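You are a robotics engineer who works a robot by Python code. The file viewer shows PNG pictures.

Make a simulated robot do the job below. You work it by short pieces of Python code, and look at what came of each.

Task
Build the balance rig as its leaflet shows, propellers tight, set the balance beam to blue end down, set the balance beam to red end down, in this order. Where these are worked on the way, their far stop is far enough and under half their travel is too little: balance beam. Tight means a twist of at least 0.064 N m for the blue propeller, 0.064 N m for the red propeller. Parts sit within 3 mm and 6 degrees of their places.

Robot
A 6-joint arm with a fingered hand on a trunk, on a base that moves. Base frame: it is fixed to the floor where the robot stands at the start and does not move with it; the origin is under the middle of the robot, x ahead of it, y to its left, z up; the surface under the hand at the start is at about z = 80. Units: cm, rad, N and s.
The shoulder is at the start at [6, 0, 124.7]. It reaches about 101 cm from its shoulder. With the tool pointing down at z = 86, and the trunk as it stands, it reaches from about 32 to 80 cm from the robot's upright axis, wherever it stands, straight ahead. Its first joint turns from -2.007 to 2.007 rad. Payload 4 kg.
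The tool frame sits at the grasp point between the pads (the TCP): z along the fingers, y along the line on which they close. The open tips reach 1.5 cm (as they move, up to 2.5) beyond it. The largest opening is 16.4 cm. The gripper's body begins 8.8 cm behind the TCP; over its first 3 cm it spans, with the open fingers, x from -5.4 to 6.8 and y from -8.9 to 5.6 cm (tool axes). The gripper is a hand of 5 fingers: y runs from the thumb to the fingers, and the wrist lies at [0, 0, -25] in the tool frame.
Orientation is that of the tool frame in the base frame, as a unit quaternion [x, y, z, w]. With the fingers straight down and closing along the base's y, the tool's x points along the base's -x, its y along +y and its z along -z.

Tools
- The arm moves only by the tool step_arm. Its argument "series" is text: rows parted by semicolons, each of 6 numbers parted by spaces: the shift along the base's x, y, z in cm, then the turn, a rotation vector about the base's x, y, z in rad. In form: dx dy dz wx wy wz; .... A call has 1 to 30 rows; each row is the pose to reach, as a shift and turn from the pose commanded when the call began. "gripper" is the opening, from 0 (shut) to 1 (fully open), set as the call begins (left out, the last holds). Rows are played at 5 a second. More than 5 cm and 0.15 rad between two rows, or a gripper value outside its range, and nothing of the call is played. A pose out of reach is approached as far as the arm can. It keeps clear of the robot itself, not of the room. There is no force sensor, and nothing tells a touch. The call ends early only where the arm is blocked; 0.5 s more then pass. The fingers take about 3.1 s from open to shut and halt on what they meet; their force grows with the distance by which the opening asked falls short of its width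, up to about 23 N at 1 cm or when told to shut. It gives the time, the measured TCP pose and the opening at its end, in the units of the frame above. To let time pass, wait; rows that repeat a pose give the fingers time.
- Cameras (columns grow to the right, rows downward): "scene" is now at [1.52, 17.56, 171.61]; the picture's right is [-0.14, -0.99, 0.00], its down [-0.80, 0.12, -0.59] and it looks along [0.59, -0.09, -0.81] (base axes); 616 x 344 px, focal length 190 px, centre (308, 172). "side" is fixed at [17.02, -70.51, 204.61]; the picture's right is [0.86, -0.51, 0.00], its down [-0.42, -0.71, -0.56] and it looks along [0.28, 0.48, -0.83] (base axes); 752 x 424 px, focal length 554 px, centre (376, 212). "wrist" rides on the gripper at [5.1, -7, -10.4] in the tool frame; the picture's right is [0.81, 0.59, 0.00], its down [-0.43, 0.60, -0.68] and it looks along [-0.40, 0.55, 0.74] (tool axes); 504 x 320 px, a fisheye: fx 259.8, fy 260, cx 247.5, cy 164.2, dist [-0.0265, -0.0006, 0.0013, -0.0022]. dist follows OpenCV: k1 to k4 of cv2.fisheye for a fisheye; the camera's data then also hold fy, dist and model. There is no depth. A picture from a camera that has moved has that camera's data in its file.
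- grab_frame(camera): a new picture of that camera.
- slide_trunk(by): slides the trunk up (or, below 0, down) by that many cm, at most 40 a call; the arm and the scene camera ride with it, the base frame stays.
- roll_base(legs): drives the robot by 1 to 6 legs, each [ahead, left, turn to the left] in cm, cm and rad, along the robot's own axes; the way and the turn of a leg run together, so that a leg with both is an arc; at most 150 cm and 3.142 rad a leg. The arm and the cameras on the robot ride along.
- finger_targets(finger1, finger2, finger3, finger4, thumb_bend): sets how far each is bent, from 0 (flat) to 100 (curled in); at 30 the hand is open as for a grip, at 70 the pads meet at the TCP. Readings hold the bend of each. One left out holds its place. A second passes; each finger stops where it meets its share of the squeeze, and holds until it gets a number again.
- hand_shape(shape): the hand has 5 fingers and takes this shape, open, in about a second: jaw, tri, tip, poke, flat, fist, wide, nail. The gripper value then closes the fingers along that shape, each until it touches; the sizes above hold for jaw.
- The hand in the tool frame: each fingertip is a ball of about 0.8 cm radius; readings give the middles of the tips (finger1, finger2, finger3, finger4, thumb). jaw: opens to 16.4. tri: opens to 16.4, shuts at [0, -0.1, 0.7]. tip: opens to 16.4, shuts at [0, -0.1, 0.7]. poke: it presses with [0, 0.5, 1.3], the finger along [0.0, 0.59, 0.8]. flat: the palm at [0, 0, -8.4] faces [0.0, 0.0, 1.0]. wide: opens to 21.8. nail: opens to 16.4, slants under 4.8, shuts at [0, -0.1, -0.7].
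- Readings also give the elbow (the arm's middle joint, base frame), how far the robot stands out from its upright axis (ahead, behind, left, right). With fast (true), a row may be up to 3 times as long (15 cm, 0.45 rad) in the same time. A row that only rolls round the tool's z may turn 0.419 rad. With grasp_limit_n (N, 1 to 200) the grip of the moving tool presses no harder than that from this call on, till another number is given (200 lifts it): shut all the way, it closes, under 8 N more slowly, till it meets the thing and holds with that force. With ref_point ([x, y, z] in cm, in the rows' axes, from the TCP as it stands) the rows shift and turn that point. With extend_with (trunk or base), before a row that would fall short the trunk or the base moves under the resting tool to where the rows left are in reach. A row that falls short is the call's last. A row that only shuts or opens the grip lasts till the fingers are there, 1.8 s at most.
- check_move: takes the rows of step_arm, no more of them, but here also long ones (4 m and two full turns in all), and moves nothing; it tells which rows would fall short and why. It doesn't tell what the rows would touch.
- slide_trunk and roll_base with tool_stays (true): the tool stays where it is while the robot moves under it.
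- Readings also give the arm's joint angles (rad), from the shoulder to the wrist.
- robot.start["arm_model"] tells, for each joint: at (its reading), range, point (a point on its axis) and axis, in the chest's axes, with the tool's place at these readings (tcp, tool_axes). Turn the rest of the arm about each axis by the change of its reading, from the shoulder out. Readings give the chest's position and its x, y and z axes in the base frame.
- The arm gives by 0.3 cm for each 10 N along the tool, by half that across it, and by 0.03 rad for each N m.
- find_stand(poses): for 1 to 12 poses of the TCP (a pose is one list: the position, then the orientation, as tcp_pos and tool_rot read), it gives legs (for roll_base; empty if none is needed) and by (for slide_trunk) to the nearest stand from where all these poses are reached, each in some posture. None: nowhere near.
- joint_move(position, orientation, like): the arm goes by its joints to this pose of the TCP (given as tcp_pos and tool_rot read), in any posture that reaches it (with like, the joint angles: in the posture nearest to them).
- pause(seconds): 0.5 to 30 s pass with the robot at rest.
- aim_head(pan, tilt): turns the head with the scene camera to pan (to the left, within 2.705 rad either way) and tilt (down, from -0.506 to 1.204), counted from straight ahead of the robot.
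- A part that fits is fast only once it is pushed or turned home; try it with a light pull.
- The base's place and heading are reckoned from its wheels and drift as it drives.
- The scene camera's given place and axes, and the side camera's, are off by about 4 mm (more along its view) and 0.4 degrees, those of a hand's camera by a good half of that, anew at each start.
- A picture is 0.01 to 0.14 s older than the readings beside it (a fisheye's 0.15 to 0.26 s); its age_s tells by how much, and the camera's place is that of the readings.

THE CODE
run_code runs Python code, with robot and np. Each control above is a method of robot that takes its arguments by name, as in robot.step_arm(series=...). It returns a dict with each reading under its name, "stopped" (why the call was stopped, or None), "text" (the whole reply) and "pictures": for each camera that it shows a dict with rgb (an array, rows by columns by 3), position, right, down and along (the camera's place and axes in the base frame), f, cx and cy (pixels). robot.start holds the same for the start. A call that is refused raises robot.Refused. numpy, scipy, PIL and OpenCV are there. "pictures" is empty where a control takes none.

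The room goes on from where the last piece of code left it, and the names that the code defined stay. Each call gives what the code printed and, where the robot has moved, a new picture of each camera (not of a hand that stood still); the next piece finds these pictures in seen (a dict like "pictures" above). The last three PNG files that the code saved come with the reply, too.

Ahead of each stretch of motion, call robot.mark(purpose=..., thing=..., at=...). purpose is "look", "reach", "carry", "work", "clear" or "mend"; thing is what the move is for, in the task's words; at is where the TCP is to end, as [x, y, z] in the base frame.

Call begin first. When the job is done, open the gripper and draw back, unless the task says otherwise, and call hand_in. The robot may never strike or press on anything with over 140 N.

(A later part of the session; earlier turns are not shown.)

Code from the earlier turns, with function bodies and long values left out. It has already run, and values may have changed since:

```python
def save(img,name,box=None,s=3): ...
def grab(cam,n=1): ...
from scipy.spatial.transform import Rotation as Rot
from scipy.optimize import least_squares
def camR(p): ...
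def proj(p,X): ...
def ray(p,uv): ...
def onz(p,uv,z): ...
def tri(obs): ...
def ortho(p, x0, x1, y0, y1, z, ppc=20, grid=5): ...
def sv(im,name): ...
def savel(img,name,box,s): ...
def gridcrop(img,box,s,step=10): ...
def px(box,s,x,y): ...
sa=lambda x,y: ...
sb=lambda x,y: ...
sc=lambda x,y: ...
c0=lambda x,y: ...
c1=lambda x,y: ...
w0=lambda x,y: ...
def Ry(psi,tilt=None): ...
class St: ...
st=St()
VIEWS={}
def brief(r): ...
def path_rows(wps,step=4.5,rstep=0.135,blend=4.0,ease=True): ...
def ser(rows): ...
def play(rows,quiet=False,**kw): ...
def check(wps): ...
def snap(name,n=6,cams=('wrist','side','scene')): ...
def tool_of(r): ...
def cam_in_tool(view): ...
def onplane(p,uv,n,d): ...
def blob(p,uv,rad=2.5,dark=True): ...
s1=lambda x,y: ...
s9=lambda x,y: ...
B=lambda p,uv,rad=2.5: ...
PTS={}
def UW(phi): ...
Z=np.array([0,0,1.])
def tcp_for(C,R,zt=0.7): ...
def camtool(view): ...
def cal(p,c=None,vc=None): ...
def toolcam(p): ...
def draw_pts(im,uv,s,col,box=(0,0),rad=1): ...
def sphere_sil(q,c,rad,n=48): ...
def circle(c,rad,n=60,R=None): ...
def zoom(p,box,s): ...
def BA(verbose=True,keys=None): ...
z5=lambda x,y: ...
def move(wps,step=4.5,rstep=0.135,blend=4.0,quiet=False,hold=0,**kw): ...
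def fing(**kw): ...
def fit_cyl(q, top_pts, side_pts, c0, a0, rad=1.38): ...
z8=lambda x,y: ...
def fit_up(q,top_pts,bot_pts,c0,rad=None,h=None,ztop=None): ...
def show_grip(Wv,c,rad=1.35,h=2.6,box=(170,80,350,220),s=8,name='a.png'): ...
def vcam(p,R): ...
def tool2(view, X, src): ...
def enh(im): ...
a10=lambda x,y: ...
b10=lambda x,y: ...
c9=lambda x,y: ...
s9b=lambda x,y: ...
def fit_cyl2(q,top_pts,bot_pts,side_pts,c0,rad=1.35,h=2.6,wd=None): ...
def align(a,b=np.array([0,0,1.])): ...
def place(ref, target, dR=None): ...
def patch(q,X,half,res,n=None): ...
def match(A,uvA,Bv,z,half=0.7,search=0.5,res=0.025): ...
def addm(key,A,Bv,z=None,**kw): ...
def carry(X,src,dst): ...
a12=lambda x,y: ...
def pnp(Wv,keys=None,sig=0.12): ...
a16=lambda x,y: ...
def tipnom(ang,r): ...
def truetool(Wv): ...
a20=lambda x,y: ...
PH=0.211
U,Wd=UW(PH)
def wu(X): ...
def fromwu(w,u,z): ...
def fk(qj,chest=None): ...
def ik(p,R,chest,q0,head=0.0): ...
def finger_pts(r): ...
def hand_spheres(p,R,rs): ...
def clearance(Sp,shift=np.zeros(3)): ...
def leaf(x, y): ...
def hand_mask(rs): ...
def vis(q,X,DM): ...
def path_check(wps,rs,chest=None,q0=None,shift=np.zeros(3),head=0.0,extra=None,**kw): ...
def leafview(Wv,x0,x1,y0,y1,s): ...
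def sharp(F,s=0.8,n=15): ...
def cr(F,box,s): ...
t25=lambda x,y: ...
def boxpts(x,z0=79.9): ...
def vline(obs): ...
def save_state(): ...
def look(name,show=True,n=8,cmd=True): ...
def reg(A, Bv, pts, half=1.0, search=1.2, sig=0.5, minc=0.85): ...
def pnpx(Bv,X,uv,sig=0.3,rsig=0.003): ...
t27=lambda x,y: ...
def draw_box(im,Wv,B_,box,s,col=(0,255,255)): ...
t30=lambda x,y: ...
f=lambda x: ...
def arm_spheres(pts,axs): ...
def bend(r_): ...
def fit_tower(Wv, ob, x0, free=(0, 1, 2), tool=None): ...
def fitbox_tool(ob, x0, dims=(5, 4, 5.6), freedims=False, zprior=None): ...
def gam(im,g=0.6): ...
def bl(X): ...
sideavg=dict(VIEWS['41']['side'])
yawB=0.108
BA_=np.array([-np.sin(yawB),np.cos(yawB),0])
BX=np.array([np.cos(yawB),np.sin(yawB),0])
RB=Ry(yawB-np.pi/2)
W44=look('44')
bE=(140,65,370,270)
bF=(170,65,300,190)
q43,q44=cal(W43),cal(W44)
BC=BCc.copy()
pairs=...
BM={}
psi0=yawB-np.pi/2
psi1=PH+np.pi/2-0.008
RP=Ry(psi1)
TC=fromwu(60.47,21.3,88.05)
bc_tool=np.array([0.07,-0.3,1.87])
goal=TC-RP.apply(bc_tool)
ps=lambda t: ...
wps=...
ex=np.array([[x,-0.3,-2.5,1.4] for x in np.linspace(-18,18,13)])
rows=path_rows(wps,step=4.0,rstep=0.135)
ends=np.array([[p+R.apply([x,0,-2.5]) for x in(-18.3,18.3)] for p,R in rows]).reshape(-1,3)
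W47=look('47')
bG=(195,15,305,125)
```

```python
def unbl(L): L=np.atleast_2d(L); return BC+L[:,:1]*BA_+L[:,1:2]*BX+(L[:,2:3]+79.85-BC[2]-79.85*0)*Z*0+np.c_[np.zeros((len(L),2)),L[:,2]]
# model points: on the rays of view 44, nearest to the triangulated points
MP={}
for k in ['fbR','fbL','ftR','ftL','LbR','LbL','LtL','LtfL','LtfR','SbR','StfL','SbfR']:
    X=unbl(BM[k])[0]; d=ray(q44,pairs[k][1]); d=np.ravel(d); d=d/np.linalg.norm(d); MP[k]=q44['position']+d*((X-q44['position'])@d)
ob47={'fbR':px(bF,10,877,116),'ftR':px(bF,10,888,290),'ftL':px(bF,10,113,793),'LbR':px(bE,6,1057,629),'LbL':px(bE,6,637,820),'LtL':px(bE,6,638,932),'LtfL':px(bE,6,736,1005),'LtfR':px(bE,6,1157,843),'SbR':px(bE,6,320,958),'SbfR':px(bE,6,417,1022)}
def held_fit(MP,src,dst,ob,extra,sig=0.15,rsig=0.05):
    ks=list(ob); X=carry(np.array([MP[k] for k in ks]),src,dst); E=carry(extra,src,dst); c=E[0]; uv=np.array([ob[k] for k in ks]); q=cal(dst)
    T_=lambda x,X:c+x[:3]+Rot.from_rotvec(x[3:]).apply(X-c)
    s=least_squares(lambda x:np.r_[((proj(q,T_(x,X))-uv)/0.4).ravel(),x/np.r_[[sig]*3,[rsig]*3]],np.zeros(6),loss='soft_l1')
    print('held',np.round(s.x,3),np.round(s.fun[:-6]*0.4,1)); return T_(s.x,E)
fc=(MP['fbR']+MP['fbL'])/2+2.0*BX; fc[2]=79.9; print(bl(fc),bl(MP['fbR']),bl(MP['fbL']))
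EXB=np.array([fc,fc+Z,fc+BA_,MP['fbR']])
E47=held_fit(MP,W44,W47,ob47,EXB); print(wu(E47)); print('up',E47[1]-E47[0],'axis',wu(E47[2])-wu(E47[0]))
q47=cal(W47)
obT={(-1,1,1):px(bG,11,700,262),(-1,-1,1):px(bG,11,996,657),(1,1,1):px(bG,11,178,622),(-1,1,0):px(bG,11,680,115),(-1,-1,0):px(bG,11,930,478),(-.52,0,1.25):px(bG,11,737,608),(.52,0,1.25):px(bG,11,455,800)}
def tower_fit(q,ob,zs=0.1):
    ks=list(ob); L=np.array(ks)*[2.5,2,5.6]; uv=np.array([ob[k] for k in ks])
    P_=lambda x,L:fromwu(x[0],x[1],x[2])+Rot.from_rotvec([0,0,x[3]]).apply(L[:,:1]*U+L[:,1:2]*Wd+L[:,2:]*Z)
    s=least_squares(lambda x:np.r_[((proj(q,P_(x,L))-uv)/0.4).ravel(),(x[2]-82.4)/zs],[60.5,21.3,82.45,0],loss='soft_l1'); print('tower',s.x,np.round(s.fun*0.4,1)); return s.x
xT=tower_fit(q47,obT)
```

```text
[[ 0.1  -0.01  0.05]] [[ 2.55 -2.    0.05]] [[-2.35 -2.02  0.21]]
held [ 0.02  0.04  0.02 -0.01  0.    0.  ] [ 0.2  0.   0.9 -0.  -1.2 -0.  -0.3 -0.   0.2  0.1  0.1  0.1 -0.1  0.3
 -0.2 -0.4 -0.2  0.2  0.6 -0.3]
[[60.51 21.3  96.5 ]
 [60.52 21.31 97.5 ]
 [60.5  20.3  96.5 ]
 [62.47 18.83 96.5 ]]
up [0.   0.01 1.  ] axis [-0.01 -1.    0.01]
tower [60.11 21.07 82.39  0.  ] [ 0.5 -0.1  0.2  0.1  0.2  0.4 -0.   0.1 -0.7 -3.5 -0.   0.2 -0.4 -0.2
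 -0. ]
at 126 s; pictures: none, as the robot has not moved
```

```python
np.set_printoptions(precision=3,suppress=True)
obT.pop((-1,-1,0)); xT=tower_fit(q47,obT)
ax_=wu(E47[0])-wu(E47[2]); yb=np.arctan2(-ax_[0],ax_[1]); print(yb,E47[1]-E47[0])
dR=Rot.from_rotvec([0,0,xT[3]-yb])*align(E47[1]-E47[0]); print(dR.as_rotvec())
p1,R1=place(E47[0],fromwu(xT[0]+0.05,xT[1]+0.03,90.3),dR); print(p1-st.p)
r=move([(p1,R1)],step=2.5,hold=2)
W48=look('48',show=False)
bH=(205,40,315,140); sv(gridcrop(gam(W48['rgb'],0.7),bH,11),'a.png')
sv(gridcrop(gam(W48['rgb'],0.5),bE,6),'b.png')
```

```text
tower [60.11  21.075 82.381  0.005] [ 0.4 -0.2  0.1 -0.   0.1  0.4 -0.1  0.  -0.1  0.2 -0.4 -0.2 -0.1]
-0.011646839344519275 [0.002 0.007 1.   ]
[ 0.007 -0.002  0.017]
[-0.309 -0.284 -6.199]
t 127.6 tcp [53.68, 33.2, 92.17] rot [0.782, -0.623, -0.002, -0.001] open 4.31 stopped None
  err [-0.371 -0.016  0.069] rot err(mrad) [-2.809  4.063  5.787] joints [-0.6, 0.824, 0.0, 1.616, 0.009, 0.696, -2.773]
  bend [16.0, 62.0, 62.0, 26.0, 59.0] tips [[10.01, -3.34, 0.09], [1.47, 1.97, 0.67], [-1.5, 2.0, 0.48], [-9.01, -2.86, 0.38], [0.02, -3.02, 0.65]]
camtool err [-0.378  0.179  0.179] [-2.784  2.899  6.784]
at 128 s; pictures: scene, wrist, side, a.png, b.png
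```

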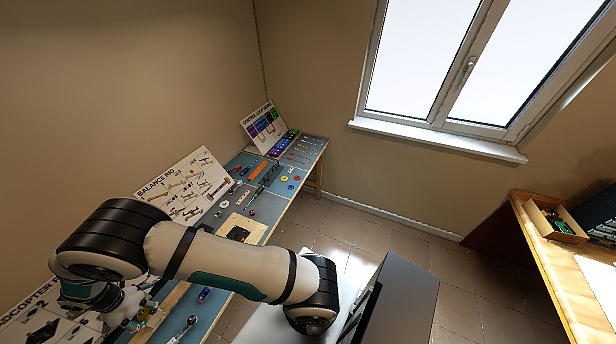

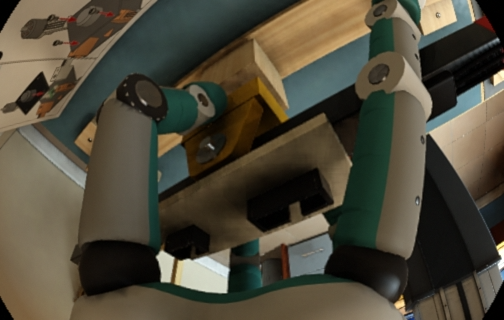

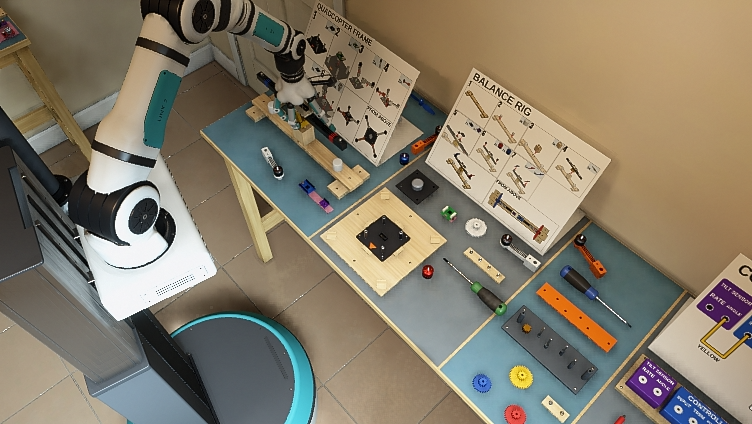

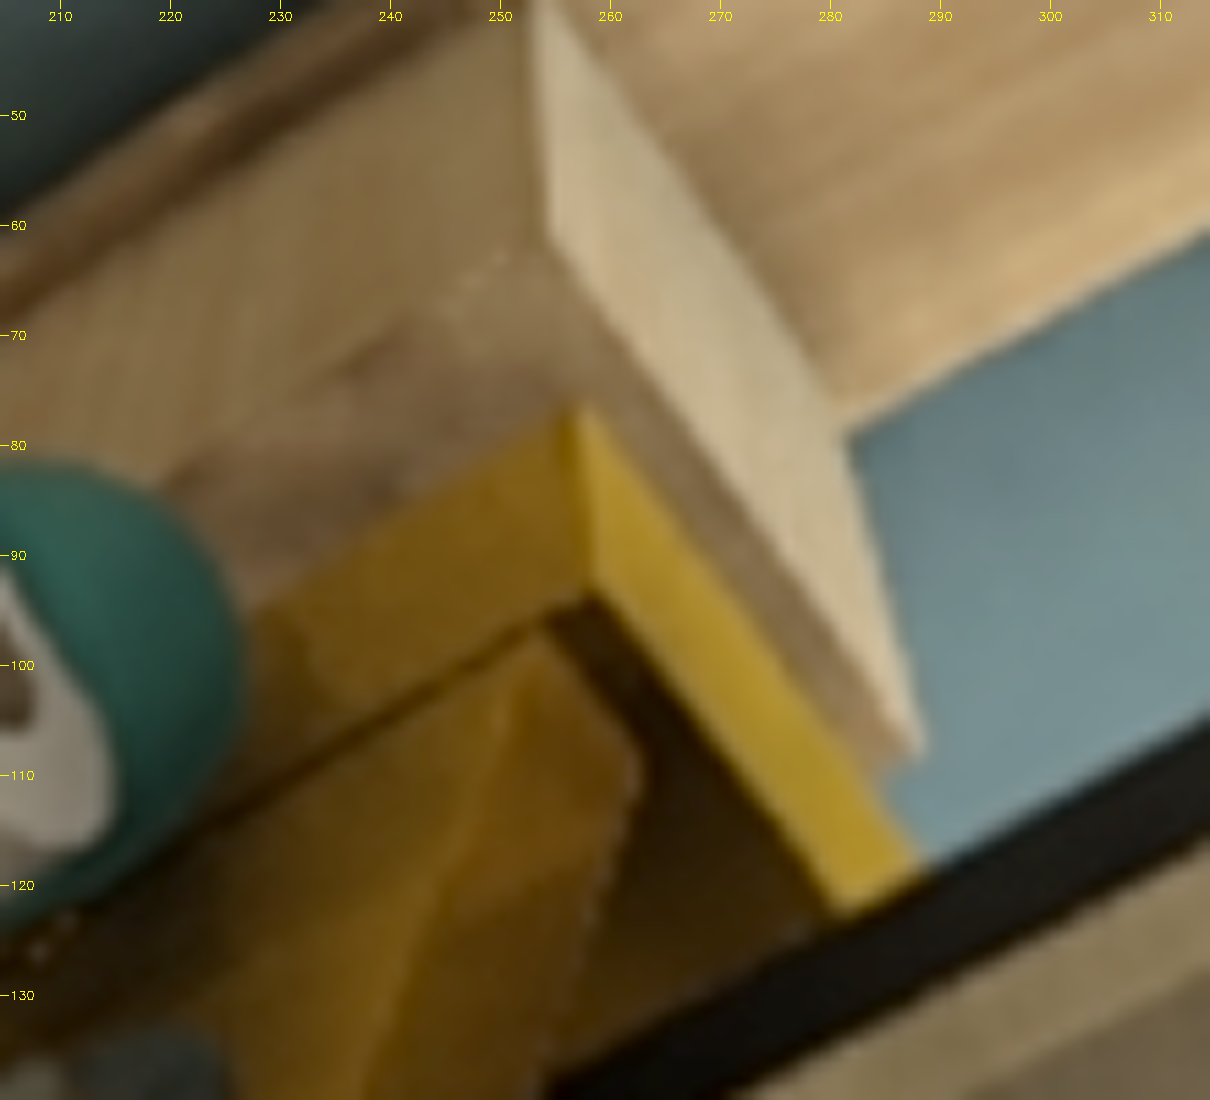

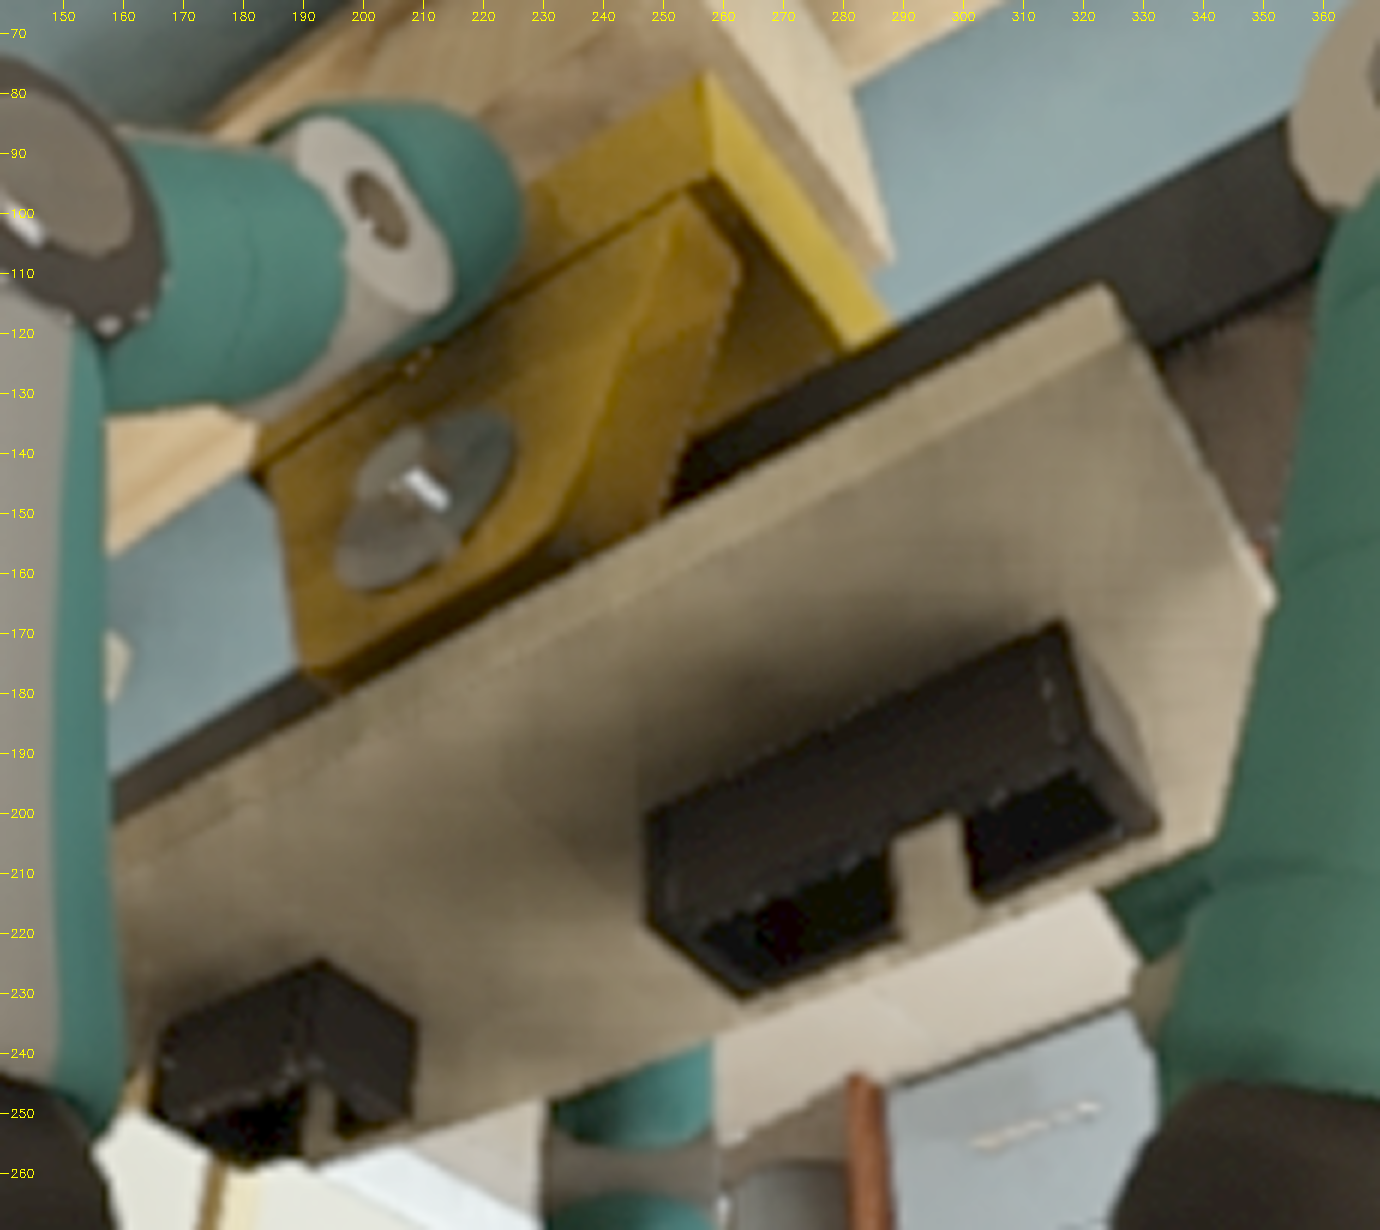

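```python
q48=cal(W48)
ob48={'fbR':px(bH,11,578,398),'ftR':px(bH,11,594,592),'ftL':px(bE,6,247,473),'LbR':px(bE,6,1063,618),'LbL':px(bE,6,645,815),'LtL':px(bE,6,645,925),'LtfL':px(bE,6,742,1000),'LtfR':px(bE,6,1163,828),'SbR':px(bE,6,322,957),'SbfR':px(bE,6,419,1021)}
E48=held_fit(MP,W44,W48,ob48,EXB); print(wu(E48))
obT2={(-1,1,1):px(bH,11,549,238),(-1,-1,1):px(bH,11,928,757),(-1,-1,0):px(bH,11,845,440)}
obT2.pop((-1,-1,0))
xT2=tower_fit(q48,obT2,zs=0.05)
print(wu(onz(q48,px(bH,11,549,238),88.0)),wu(onz(q48,px(bH,11,928,757),88.0)))
print('tower edge',[wu(onz(q48,px(bH,11,*x),88.0)) for x in [(400,330),(180,470)]])
zb=E48[0][2]
print('foot',[wu(onz(q48,px(bH,11,*x),zb)) for x in [(578,398),(255,607),(925,857)]])
```

```text
held [ 0.029  0.067  0.009  0.006  0.008 -0.   ] [ 0.   0.2  0.7 -0.4 -1.3  0.3 -0.2 -0.  -0.2 -0.2  0.1  0.1 -0.   0.1
  0.1  0.1 -0.1  0.1  0.7 -0.4]
[[60.165 21.134 90.29 ]
 [60.169 21.118 91.289]
 [60.168 20.134 90.273]
 [62.16  18.689 90.239]]
tower [60.218 21.253 82.391  0.006] [-0.1 -0.1  0.1  0.1 -0.1]
[62.227 18.763 88.   ] [58.25  18.738 88.   ]
tower edge [array([62.237, 19.735, 88.   ]), array([62.259, 21.235, 88.   ])]
foot [array([62.191, 18.672, 90.29 ]), array([62.163, 20.574, 90.29 ]), array([59.066, 18.618, 90.29 ])]
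at 128 s; pictures: none, as the robot has not moved
```

```python
p0=st.p+0.055*Wd+0.095*U
robot.mark(purpose='work',thing='beam',at=[float(x) for x in p0+[0,0,88.0-zb]])
rows=[(p0+[0,0,z_-zb],st.R) for z_ in (89.85,89.4,89.0,88.5,88.0,87.6,87.3,87.3)]
r=play(rows)
W49=look('49',show=True)
sv(gridcrop(gam(W49['rgb'],0.7),bH,11),'a.png')
```

```text
t 129.4 tcp [53.72, 33.41, 90.01] rot [0.782, -0.623, 0.0, -0.004] open 4.4 stopped None
  err [-0.365  0.09   0.899] rot err(mrad) [-0.628 -2.812  5.766] joints [-0.602, 0.878, 0.0, 1.595, 0.005, 0.66, -2.77]
  bend [16.0, 62.0, 62.0, 26.0, 58.0] tips [[10.01, -3.34, 0.09], [1.47, 1.97, 0.67], [-1.5, 2.0, 0.48], [-9.01, -2.86, 0.38], [-0.02, -3.0, 0.49]]
camtool err [-0.366  0.115  0.926] [-1.577 -3.079  5.731]
at 129 s; pictures: scene, wrist, side, w.png, a.png
```

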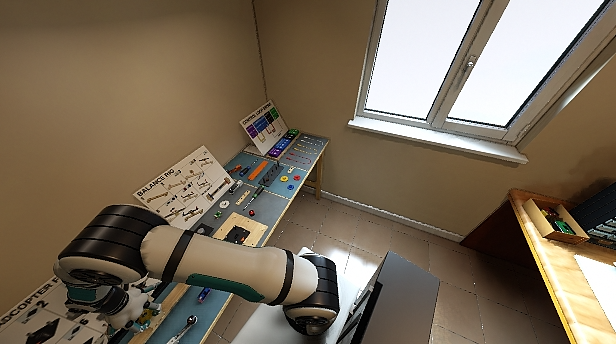

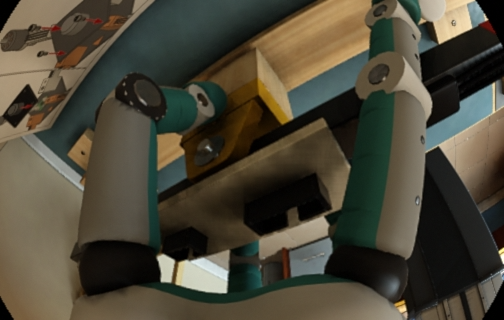

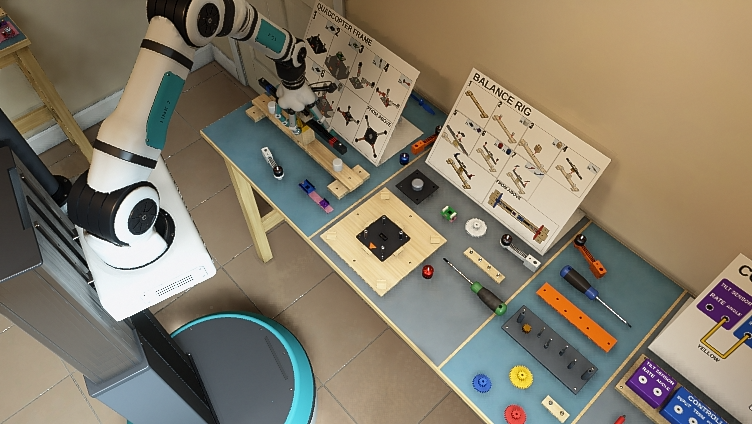

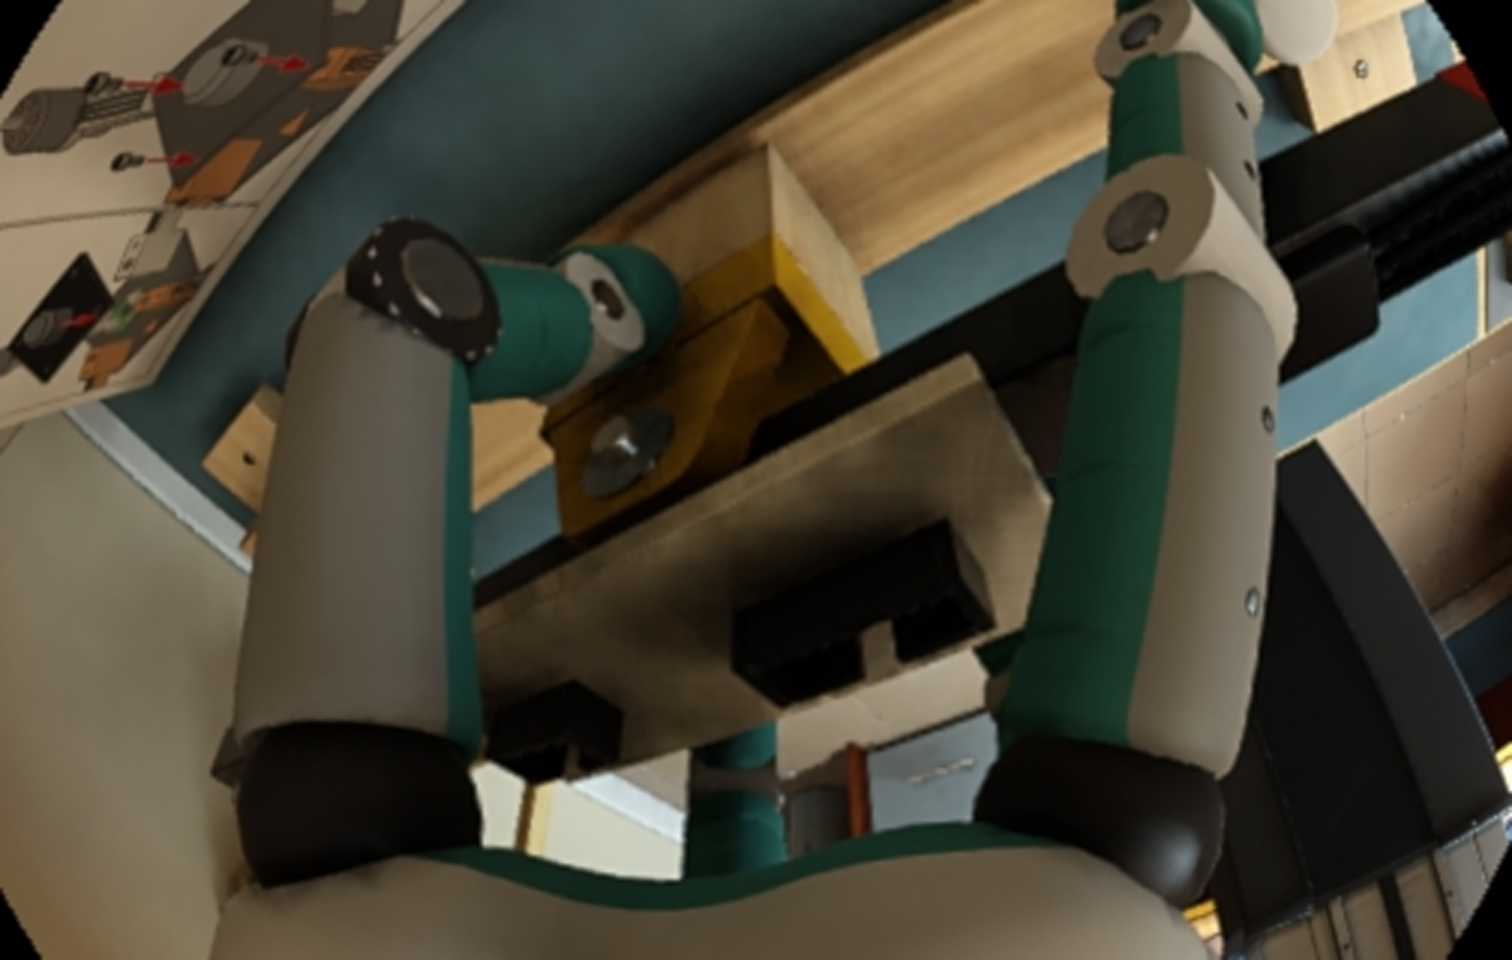

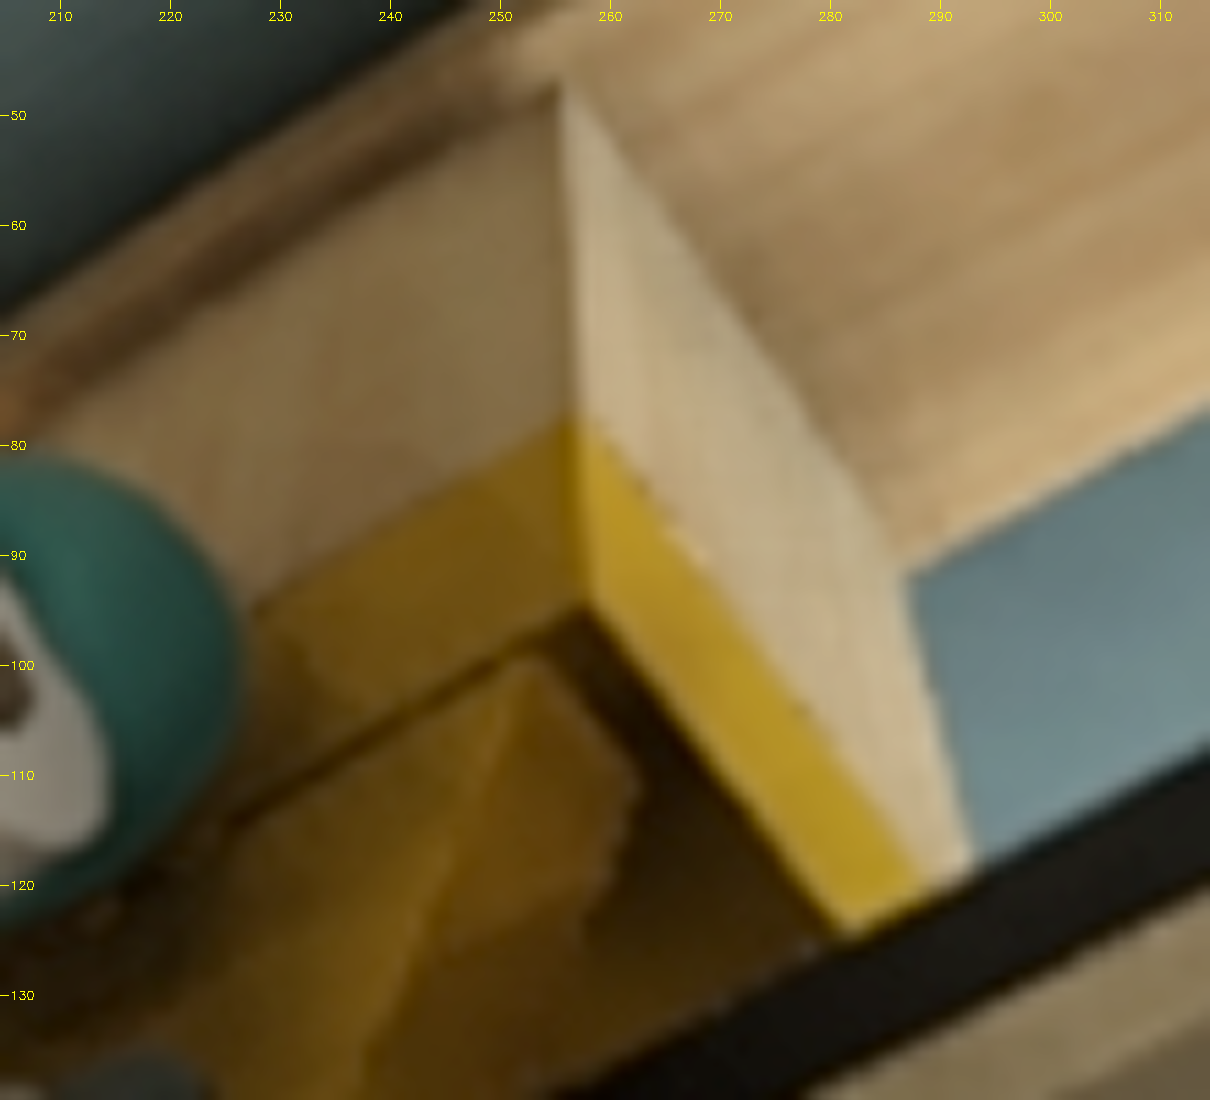

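```python
pz=st.p.copy()
r=play([(pz+[0,0,0.6],st.R),(pz+[0,0,1.1],st.R),(pz+[0,0,1.1],st.R),(pz+[0,0,1.1],st.R)])
W50=look('50',show=False)
sv(gridcrop(gam(W50['rgb'],0.7),bH,8),'a.png')
ims=[zoom(VIEWS[k]['wrist'],b_,8) for k,b_ in(('19',(320,20,420,120)),('47',(380,0,480,100)))]
sv(np.hstack(ims),'b.png')
ims=[zoom(VIEWS[k]['wrist'],b_,8) for k,b_ in(('21',(290,0,390,60)),('22',(300,0,400,60)))]
sv(np.hstack(ims),'c.png')
```

```text
t 130.3 tcp [53.68, 33.4, 90.11] rot [0.783, -0.623, -0.001, -0.001] open 4.34 stopped None
  err [-0.405  0.08  -0.101] rot err(mrad) [-4.064  2.498  7.025] joints [-0.602, 0.867, 0.0, 1.604, 0.007, 0.667, -2.77]
  bend [16.0, 62.0, 62.0, 26.0, 58.0] tips [[10.01, -3.34, 0.09], [1.47, 1.97, 0.67], [-1.46, 1.94, 0.61], [-9.01, -2.86, 0.38], [-0.03, -3.07, 0.64]]
camtool err [-0.263  0.164 -0.091] [-4.904  2.592  5.382]
at 130 s; pictures: scene, wrist, side, a.png, b.png, c.png
```

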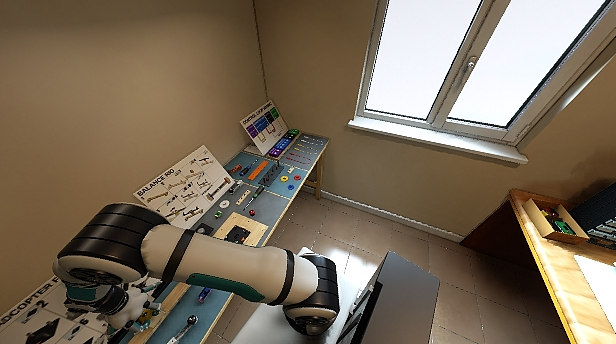

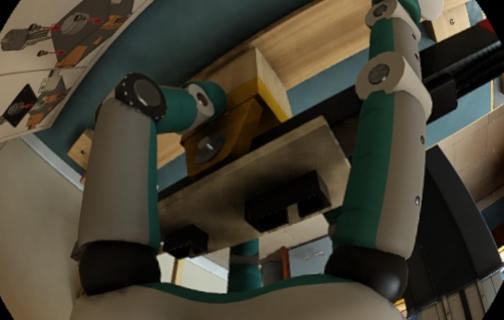

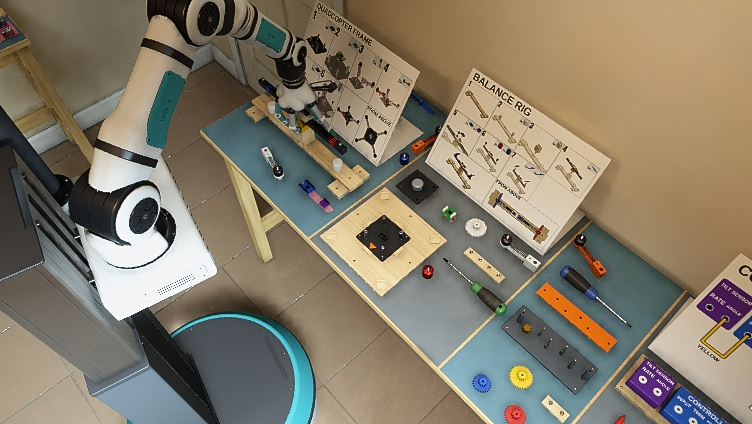

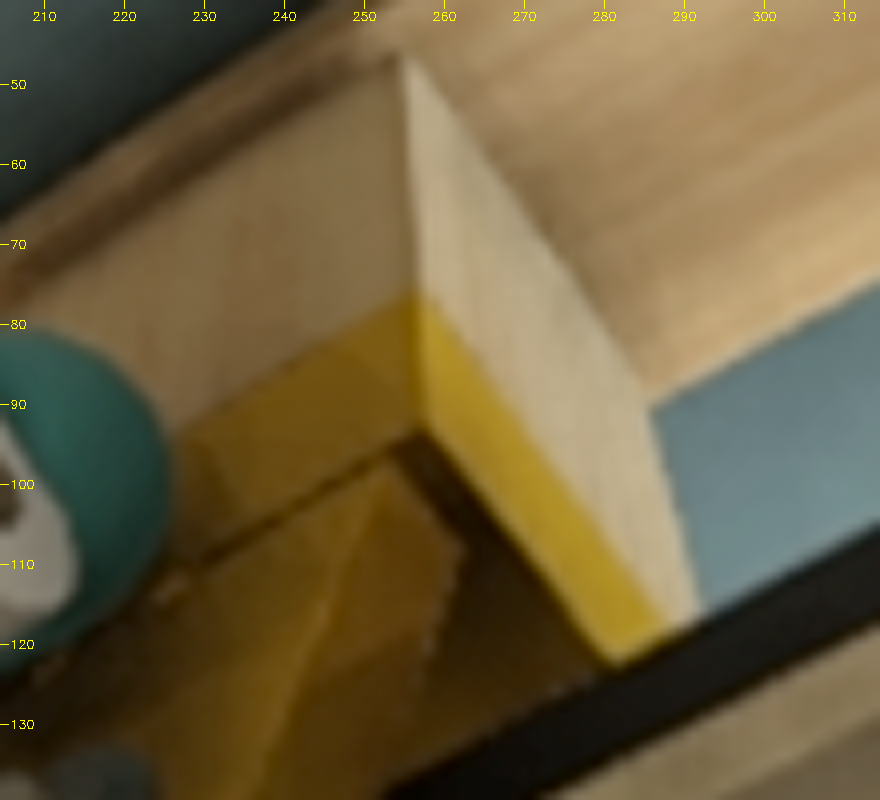

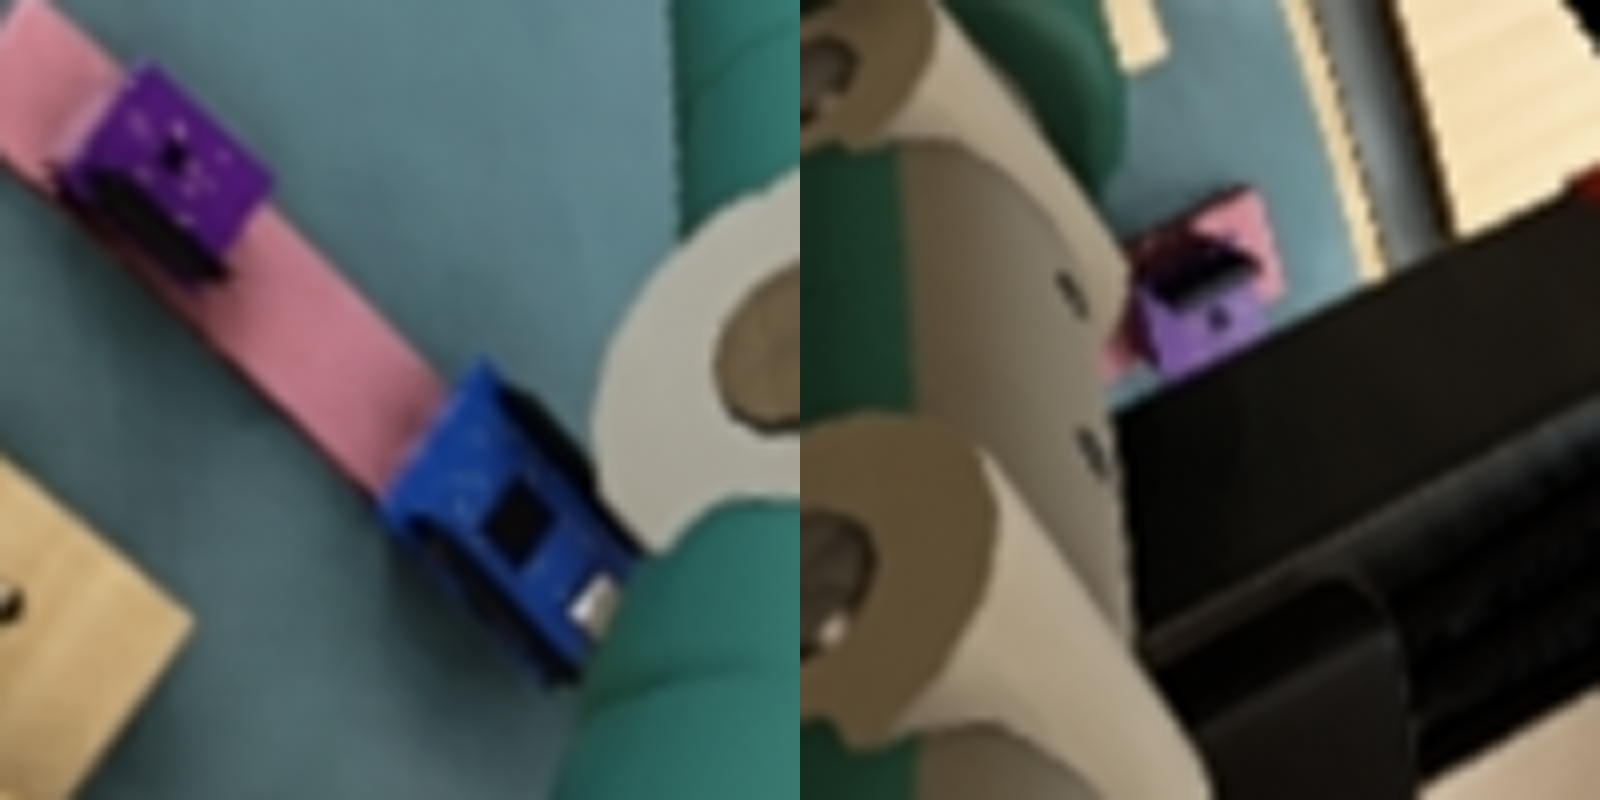

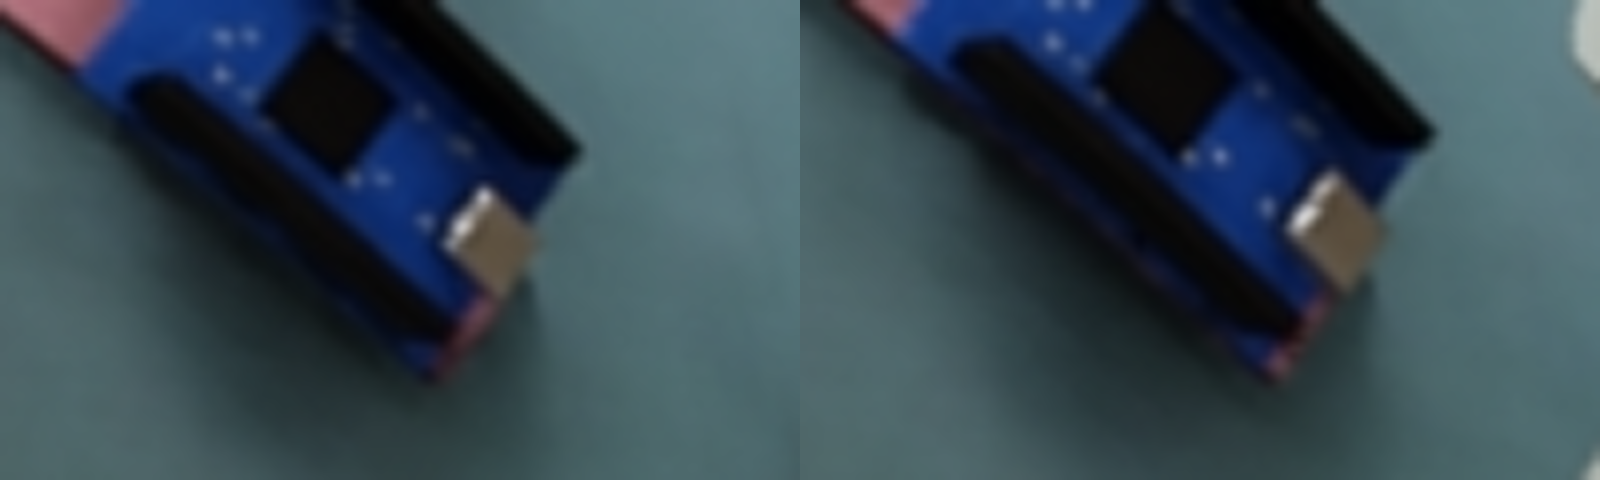

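```python
Sv=cal(sideavg); bS=(290,172)
for nm,pts_,z_ in [('purple',[(525,548),(622,662),(718,580)],81.2),('blue',[(322,400),(465,310),(152,232)],81.3),('foam',[(790,675),(680,748)],80.3)]:
    print(nm,wu(np.array([onz(Sv,px(bS,18,*x),z_) for x in pts_])))
q19=cal(VIEWS['19']['wrist']); b19=(320,20)
for nm,a_,b_ in [('p front-right',(150,62),(622,662)),('p front-left',(277,183),(525,548)),('b front-right',(483,357),(322,400)),('b back-right',(378,515),(465,310))]:
    X,e=tri([(q19,px(b19,8,*a_)),(Sv,px(bS,18,*b_))]); print(nm,wu(X),np.round(np.ravel(e),1))
print('arm motor',wu(onz(Sv,np.array([278.5,171.5]),83)))
print(wu(PTS['footRf c']))
# obstacles as spheres: the beam on the tower
def beam_spheres(th=0.0,motors=False):
    piv=fromwu(60.3,21.2,92.2); a=np.cos(th)*U+np.sin(th)*Z; n=-np.sin(th)*U+np.cos(th)*Z
    L=[[*(piv+a*x+n*0.1),1.25] for x in np.arange(-17.5,17.6,0.7)]
    L+=[[*(piv+a*x+n*1.9+Wd*y),0.4] for x in np.arange(-4.5,4.6,0.75) for y in(-1.7,-.6,.6,1.7)]+[[*(piv+a*x+n*2.5),0.65] for x in(-3.2,-2.2,-1.2,2.4,3.4)]
    return np.array(L)
def clear_to(rows,rs,OB,extra=None):
    out=[]
    for i,(p,R) in enumerate(rows):
        r_=rs(i) if callable(rs) else rs
        Sp=hand_spheres(p,R,r_); out.append((np.linalg.norm(Sp[:,None,:3]-OB[None,:,:3],axis=2)-Sp[:,None,3]-OB[None,:,3]).min())
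    return np.round(out,1)
RF=Ry(PH-np.pi/2-0.01); psiP=PH+np.pi/2+0.009
ps=lambda t:Ry(psiP+(PH-np.pi/2-0.01-psiP)*t)
p0=st.p-[0,0,0.35]
hovP=fromwu(50.0,0.4,89.5)
wps=[(p0+[0,0,8.8],st.R),(fromwu(54,14,100),ps(0.3)),(fromwu(48.5,4,97.5),ps(0.72)),(hovP,RF)]
rows=path_rows(wps,rstep=0.145); print(clear_to(rows,[9]*5,beam_spheres())); path_check(wps,[9]*5)
```

```text
purple [[49.553  1.496 81.2  ]
 [49.299 -1.096 81.2  ]
 [51.315 -0.922 81.2  ]]
blue [[48.989  5.652 81.3  ]
 [51.663  5.5   81.3  ]
 [49.062  9.914 81.3  ]]
foam [[51.351 -2.468 80.3  ]
 [49.285 -2.365 80.3  ]]
p front-right [49.394 -0.844 80.949] [-0.9 -0.4 -0.3 -0.2]
p front-left [49.509  1.429 81.318] [-0. -0. -0. -0.]
b front-right [49.025  5.675 81.161] [0.4 0.3 0.1 0.2]
b back-right [51.794  5.727 80.998] [-0.2 -0.2 -0.1 -0.1]
arm motor [47.211 15.947 83.   ]
[54.701  4.231 81.122]
[0.1 2.3 3.6 3.2 3.3 3.5 3.6 3.6 3.8 4.3 4.2 3.7 3.2 3.1 3.8 3.7 3.4 3.1
 2.2 1.1 1.4 2.9 2.5 1.6 1.4]
26 rows; ik ok True hand {'wall': 30.7, 'table': 8.0, 'quad': 5.9, 'rig': 24.9} arm {'wall': 35.9, 'table': 30.5, 'quad': 22.6, 'rig': 40.5} 
  q end [-0.236  0.658  0.     2.089 -0.     0.396  0.035] qmin [-0.597  0.44   0.     1.607 -0.     0.396 -2.769] qmax [-0.236  0.826  0.     2.16   0.007  0.781  0.035]
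at 130 s; pictures: none, as the robot has not moved
```

```python
robot.mark(purpose='clear',thing='beam',at=[float(x) for x in p0+[0,0,8.8]])
r=robot.hand_shape(shape='jaw'); st.last=r; brief(r)
hovP=fromwu(49.8,0.2,89.5)
wps=[(p0+[0,0,9.0],st.R),(fromwu(53.5,13.5,100),ps(0.3)),(fromwu(47.3,3,97.5),ps(0.74)),(hovP,RF)]
rows=path_rows(wps,rstep=0.145); print(clear_to(rows,[9]*5,beam_spheres()))
robot.mark(purpose='reach',thing='purple board',at=[float(x) for x in fromwu(50.4,0.3,82.1)])
if min(r['bend'])>24 and max(r['bend'])<36:
    r=play(rows+[rows[-1]]*2)
    W51=look('51')
```

```text
t 131.2 tcp [53.69, 33.43, 90.36] rot [0.783, -0.623, -0.002, -0.002] open 15.65 stopped None
  err [-0.395  0.11   0.149] rot err(mrad) [-1.254  2.807  7.03 ] joints [-0.602, 0.864, 0.0, 1.604, 0.009, 0.67, -2.772]
  bend [29.0, 32.0, 32.0, 30.0, 32.0] tips [[8.57, -2.83, 0.58], [4.93, 6.94, 0.77], [-5.07, 7.01, 0.8], [-8.59, -2.83, 0.69], [0.03, -8.71, 0.81]]
[0.1 2.4 3.7 3.3 3.3 3.5 3.4 3.4 3.8 4.6 4.3 4.  3.6 3.7 4.3 4.2 4.  3.9
 3.3 2.4 2.5 3.6 3.  1.9 1.6]
t 136.9 tcp [48.09, 10.71, 89.57] rot [0.628, 0.778, -0.001, -0.001] open 16.33 stopped None
  err [-0.564  0.084  0.07 ] rot err(mrad) [-0.284  2.815 11.567] joints [-0.237, 0.644, 0.0, 2.105, 0.005, 0.394, 0.021]
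  bend [30.0, 30.0, 30.0, 30.0, 28.0] tips [[8.68, -2.8, 0.74], [5.31, 7.33, 0.59], [-5.32, 7.13, 0.67], [-8.59, -2.83, 0.69], [-0.04, -9.02, 0.55]]
camtool err [-0.395 -0.042  0.242] [2.752 3.499 9.983]
at 137 s; pictures: scene, wrist, side, w.png
```

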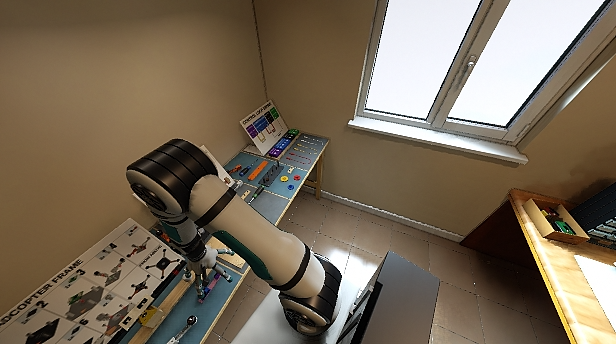

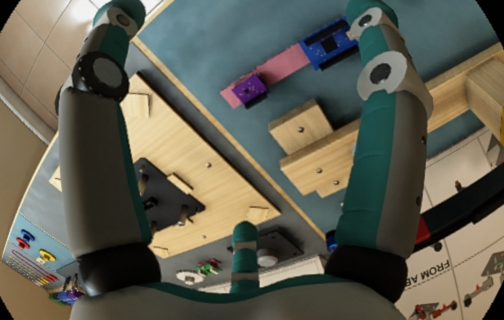

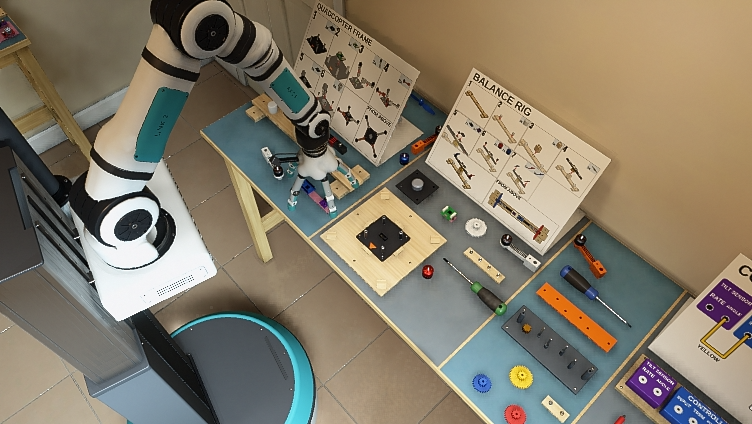

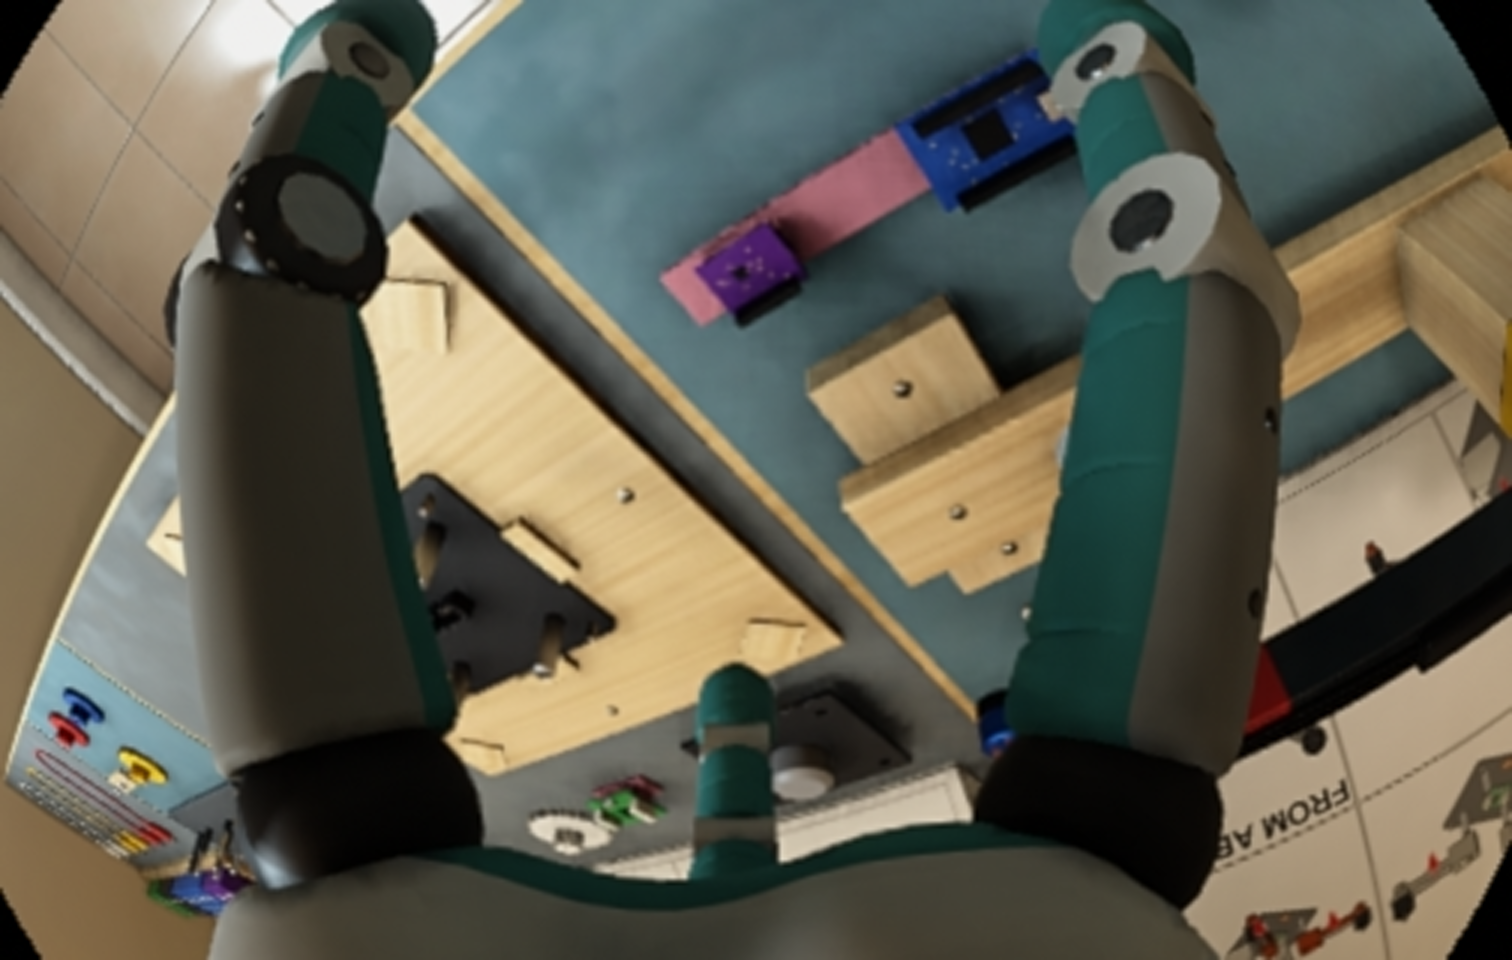

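```python
bP=(212,55,282,115); sv(gridcrop(gam(W51['rgb'],0.7),bP,16,5),'a.png')
bQ=(290,8,370,78); sv(gridcrop(gam(W51['rgb'],0.7),bQ,14,5),'b.png')
save(VIEWS['51']['side']['rgb'],'c.png',(230,60,380,220),7)
```

```text
at 137 s; pictures: a.png, b.png, c.png
```

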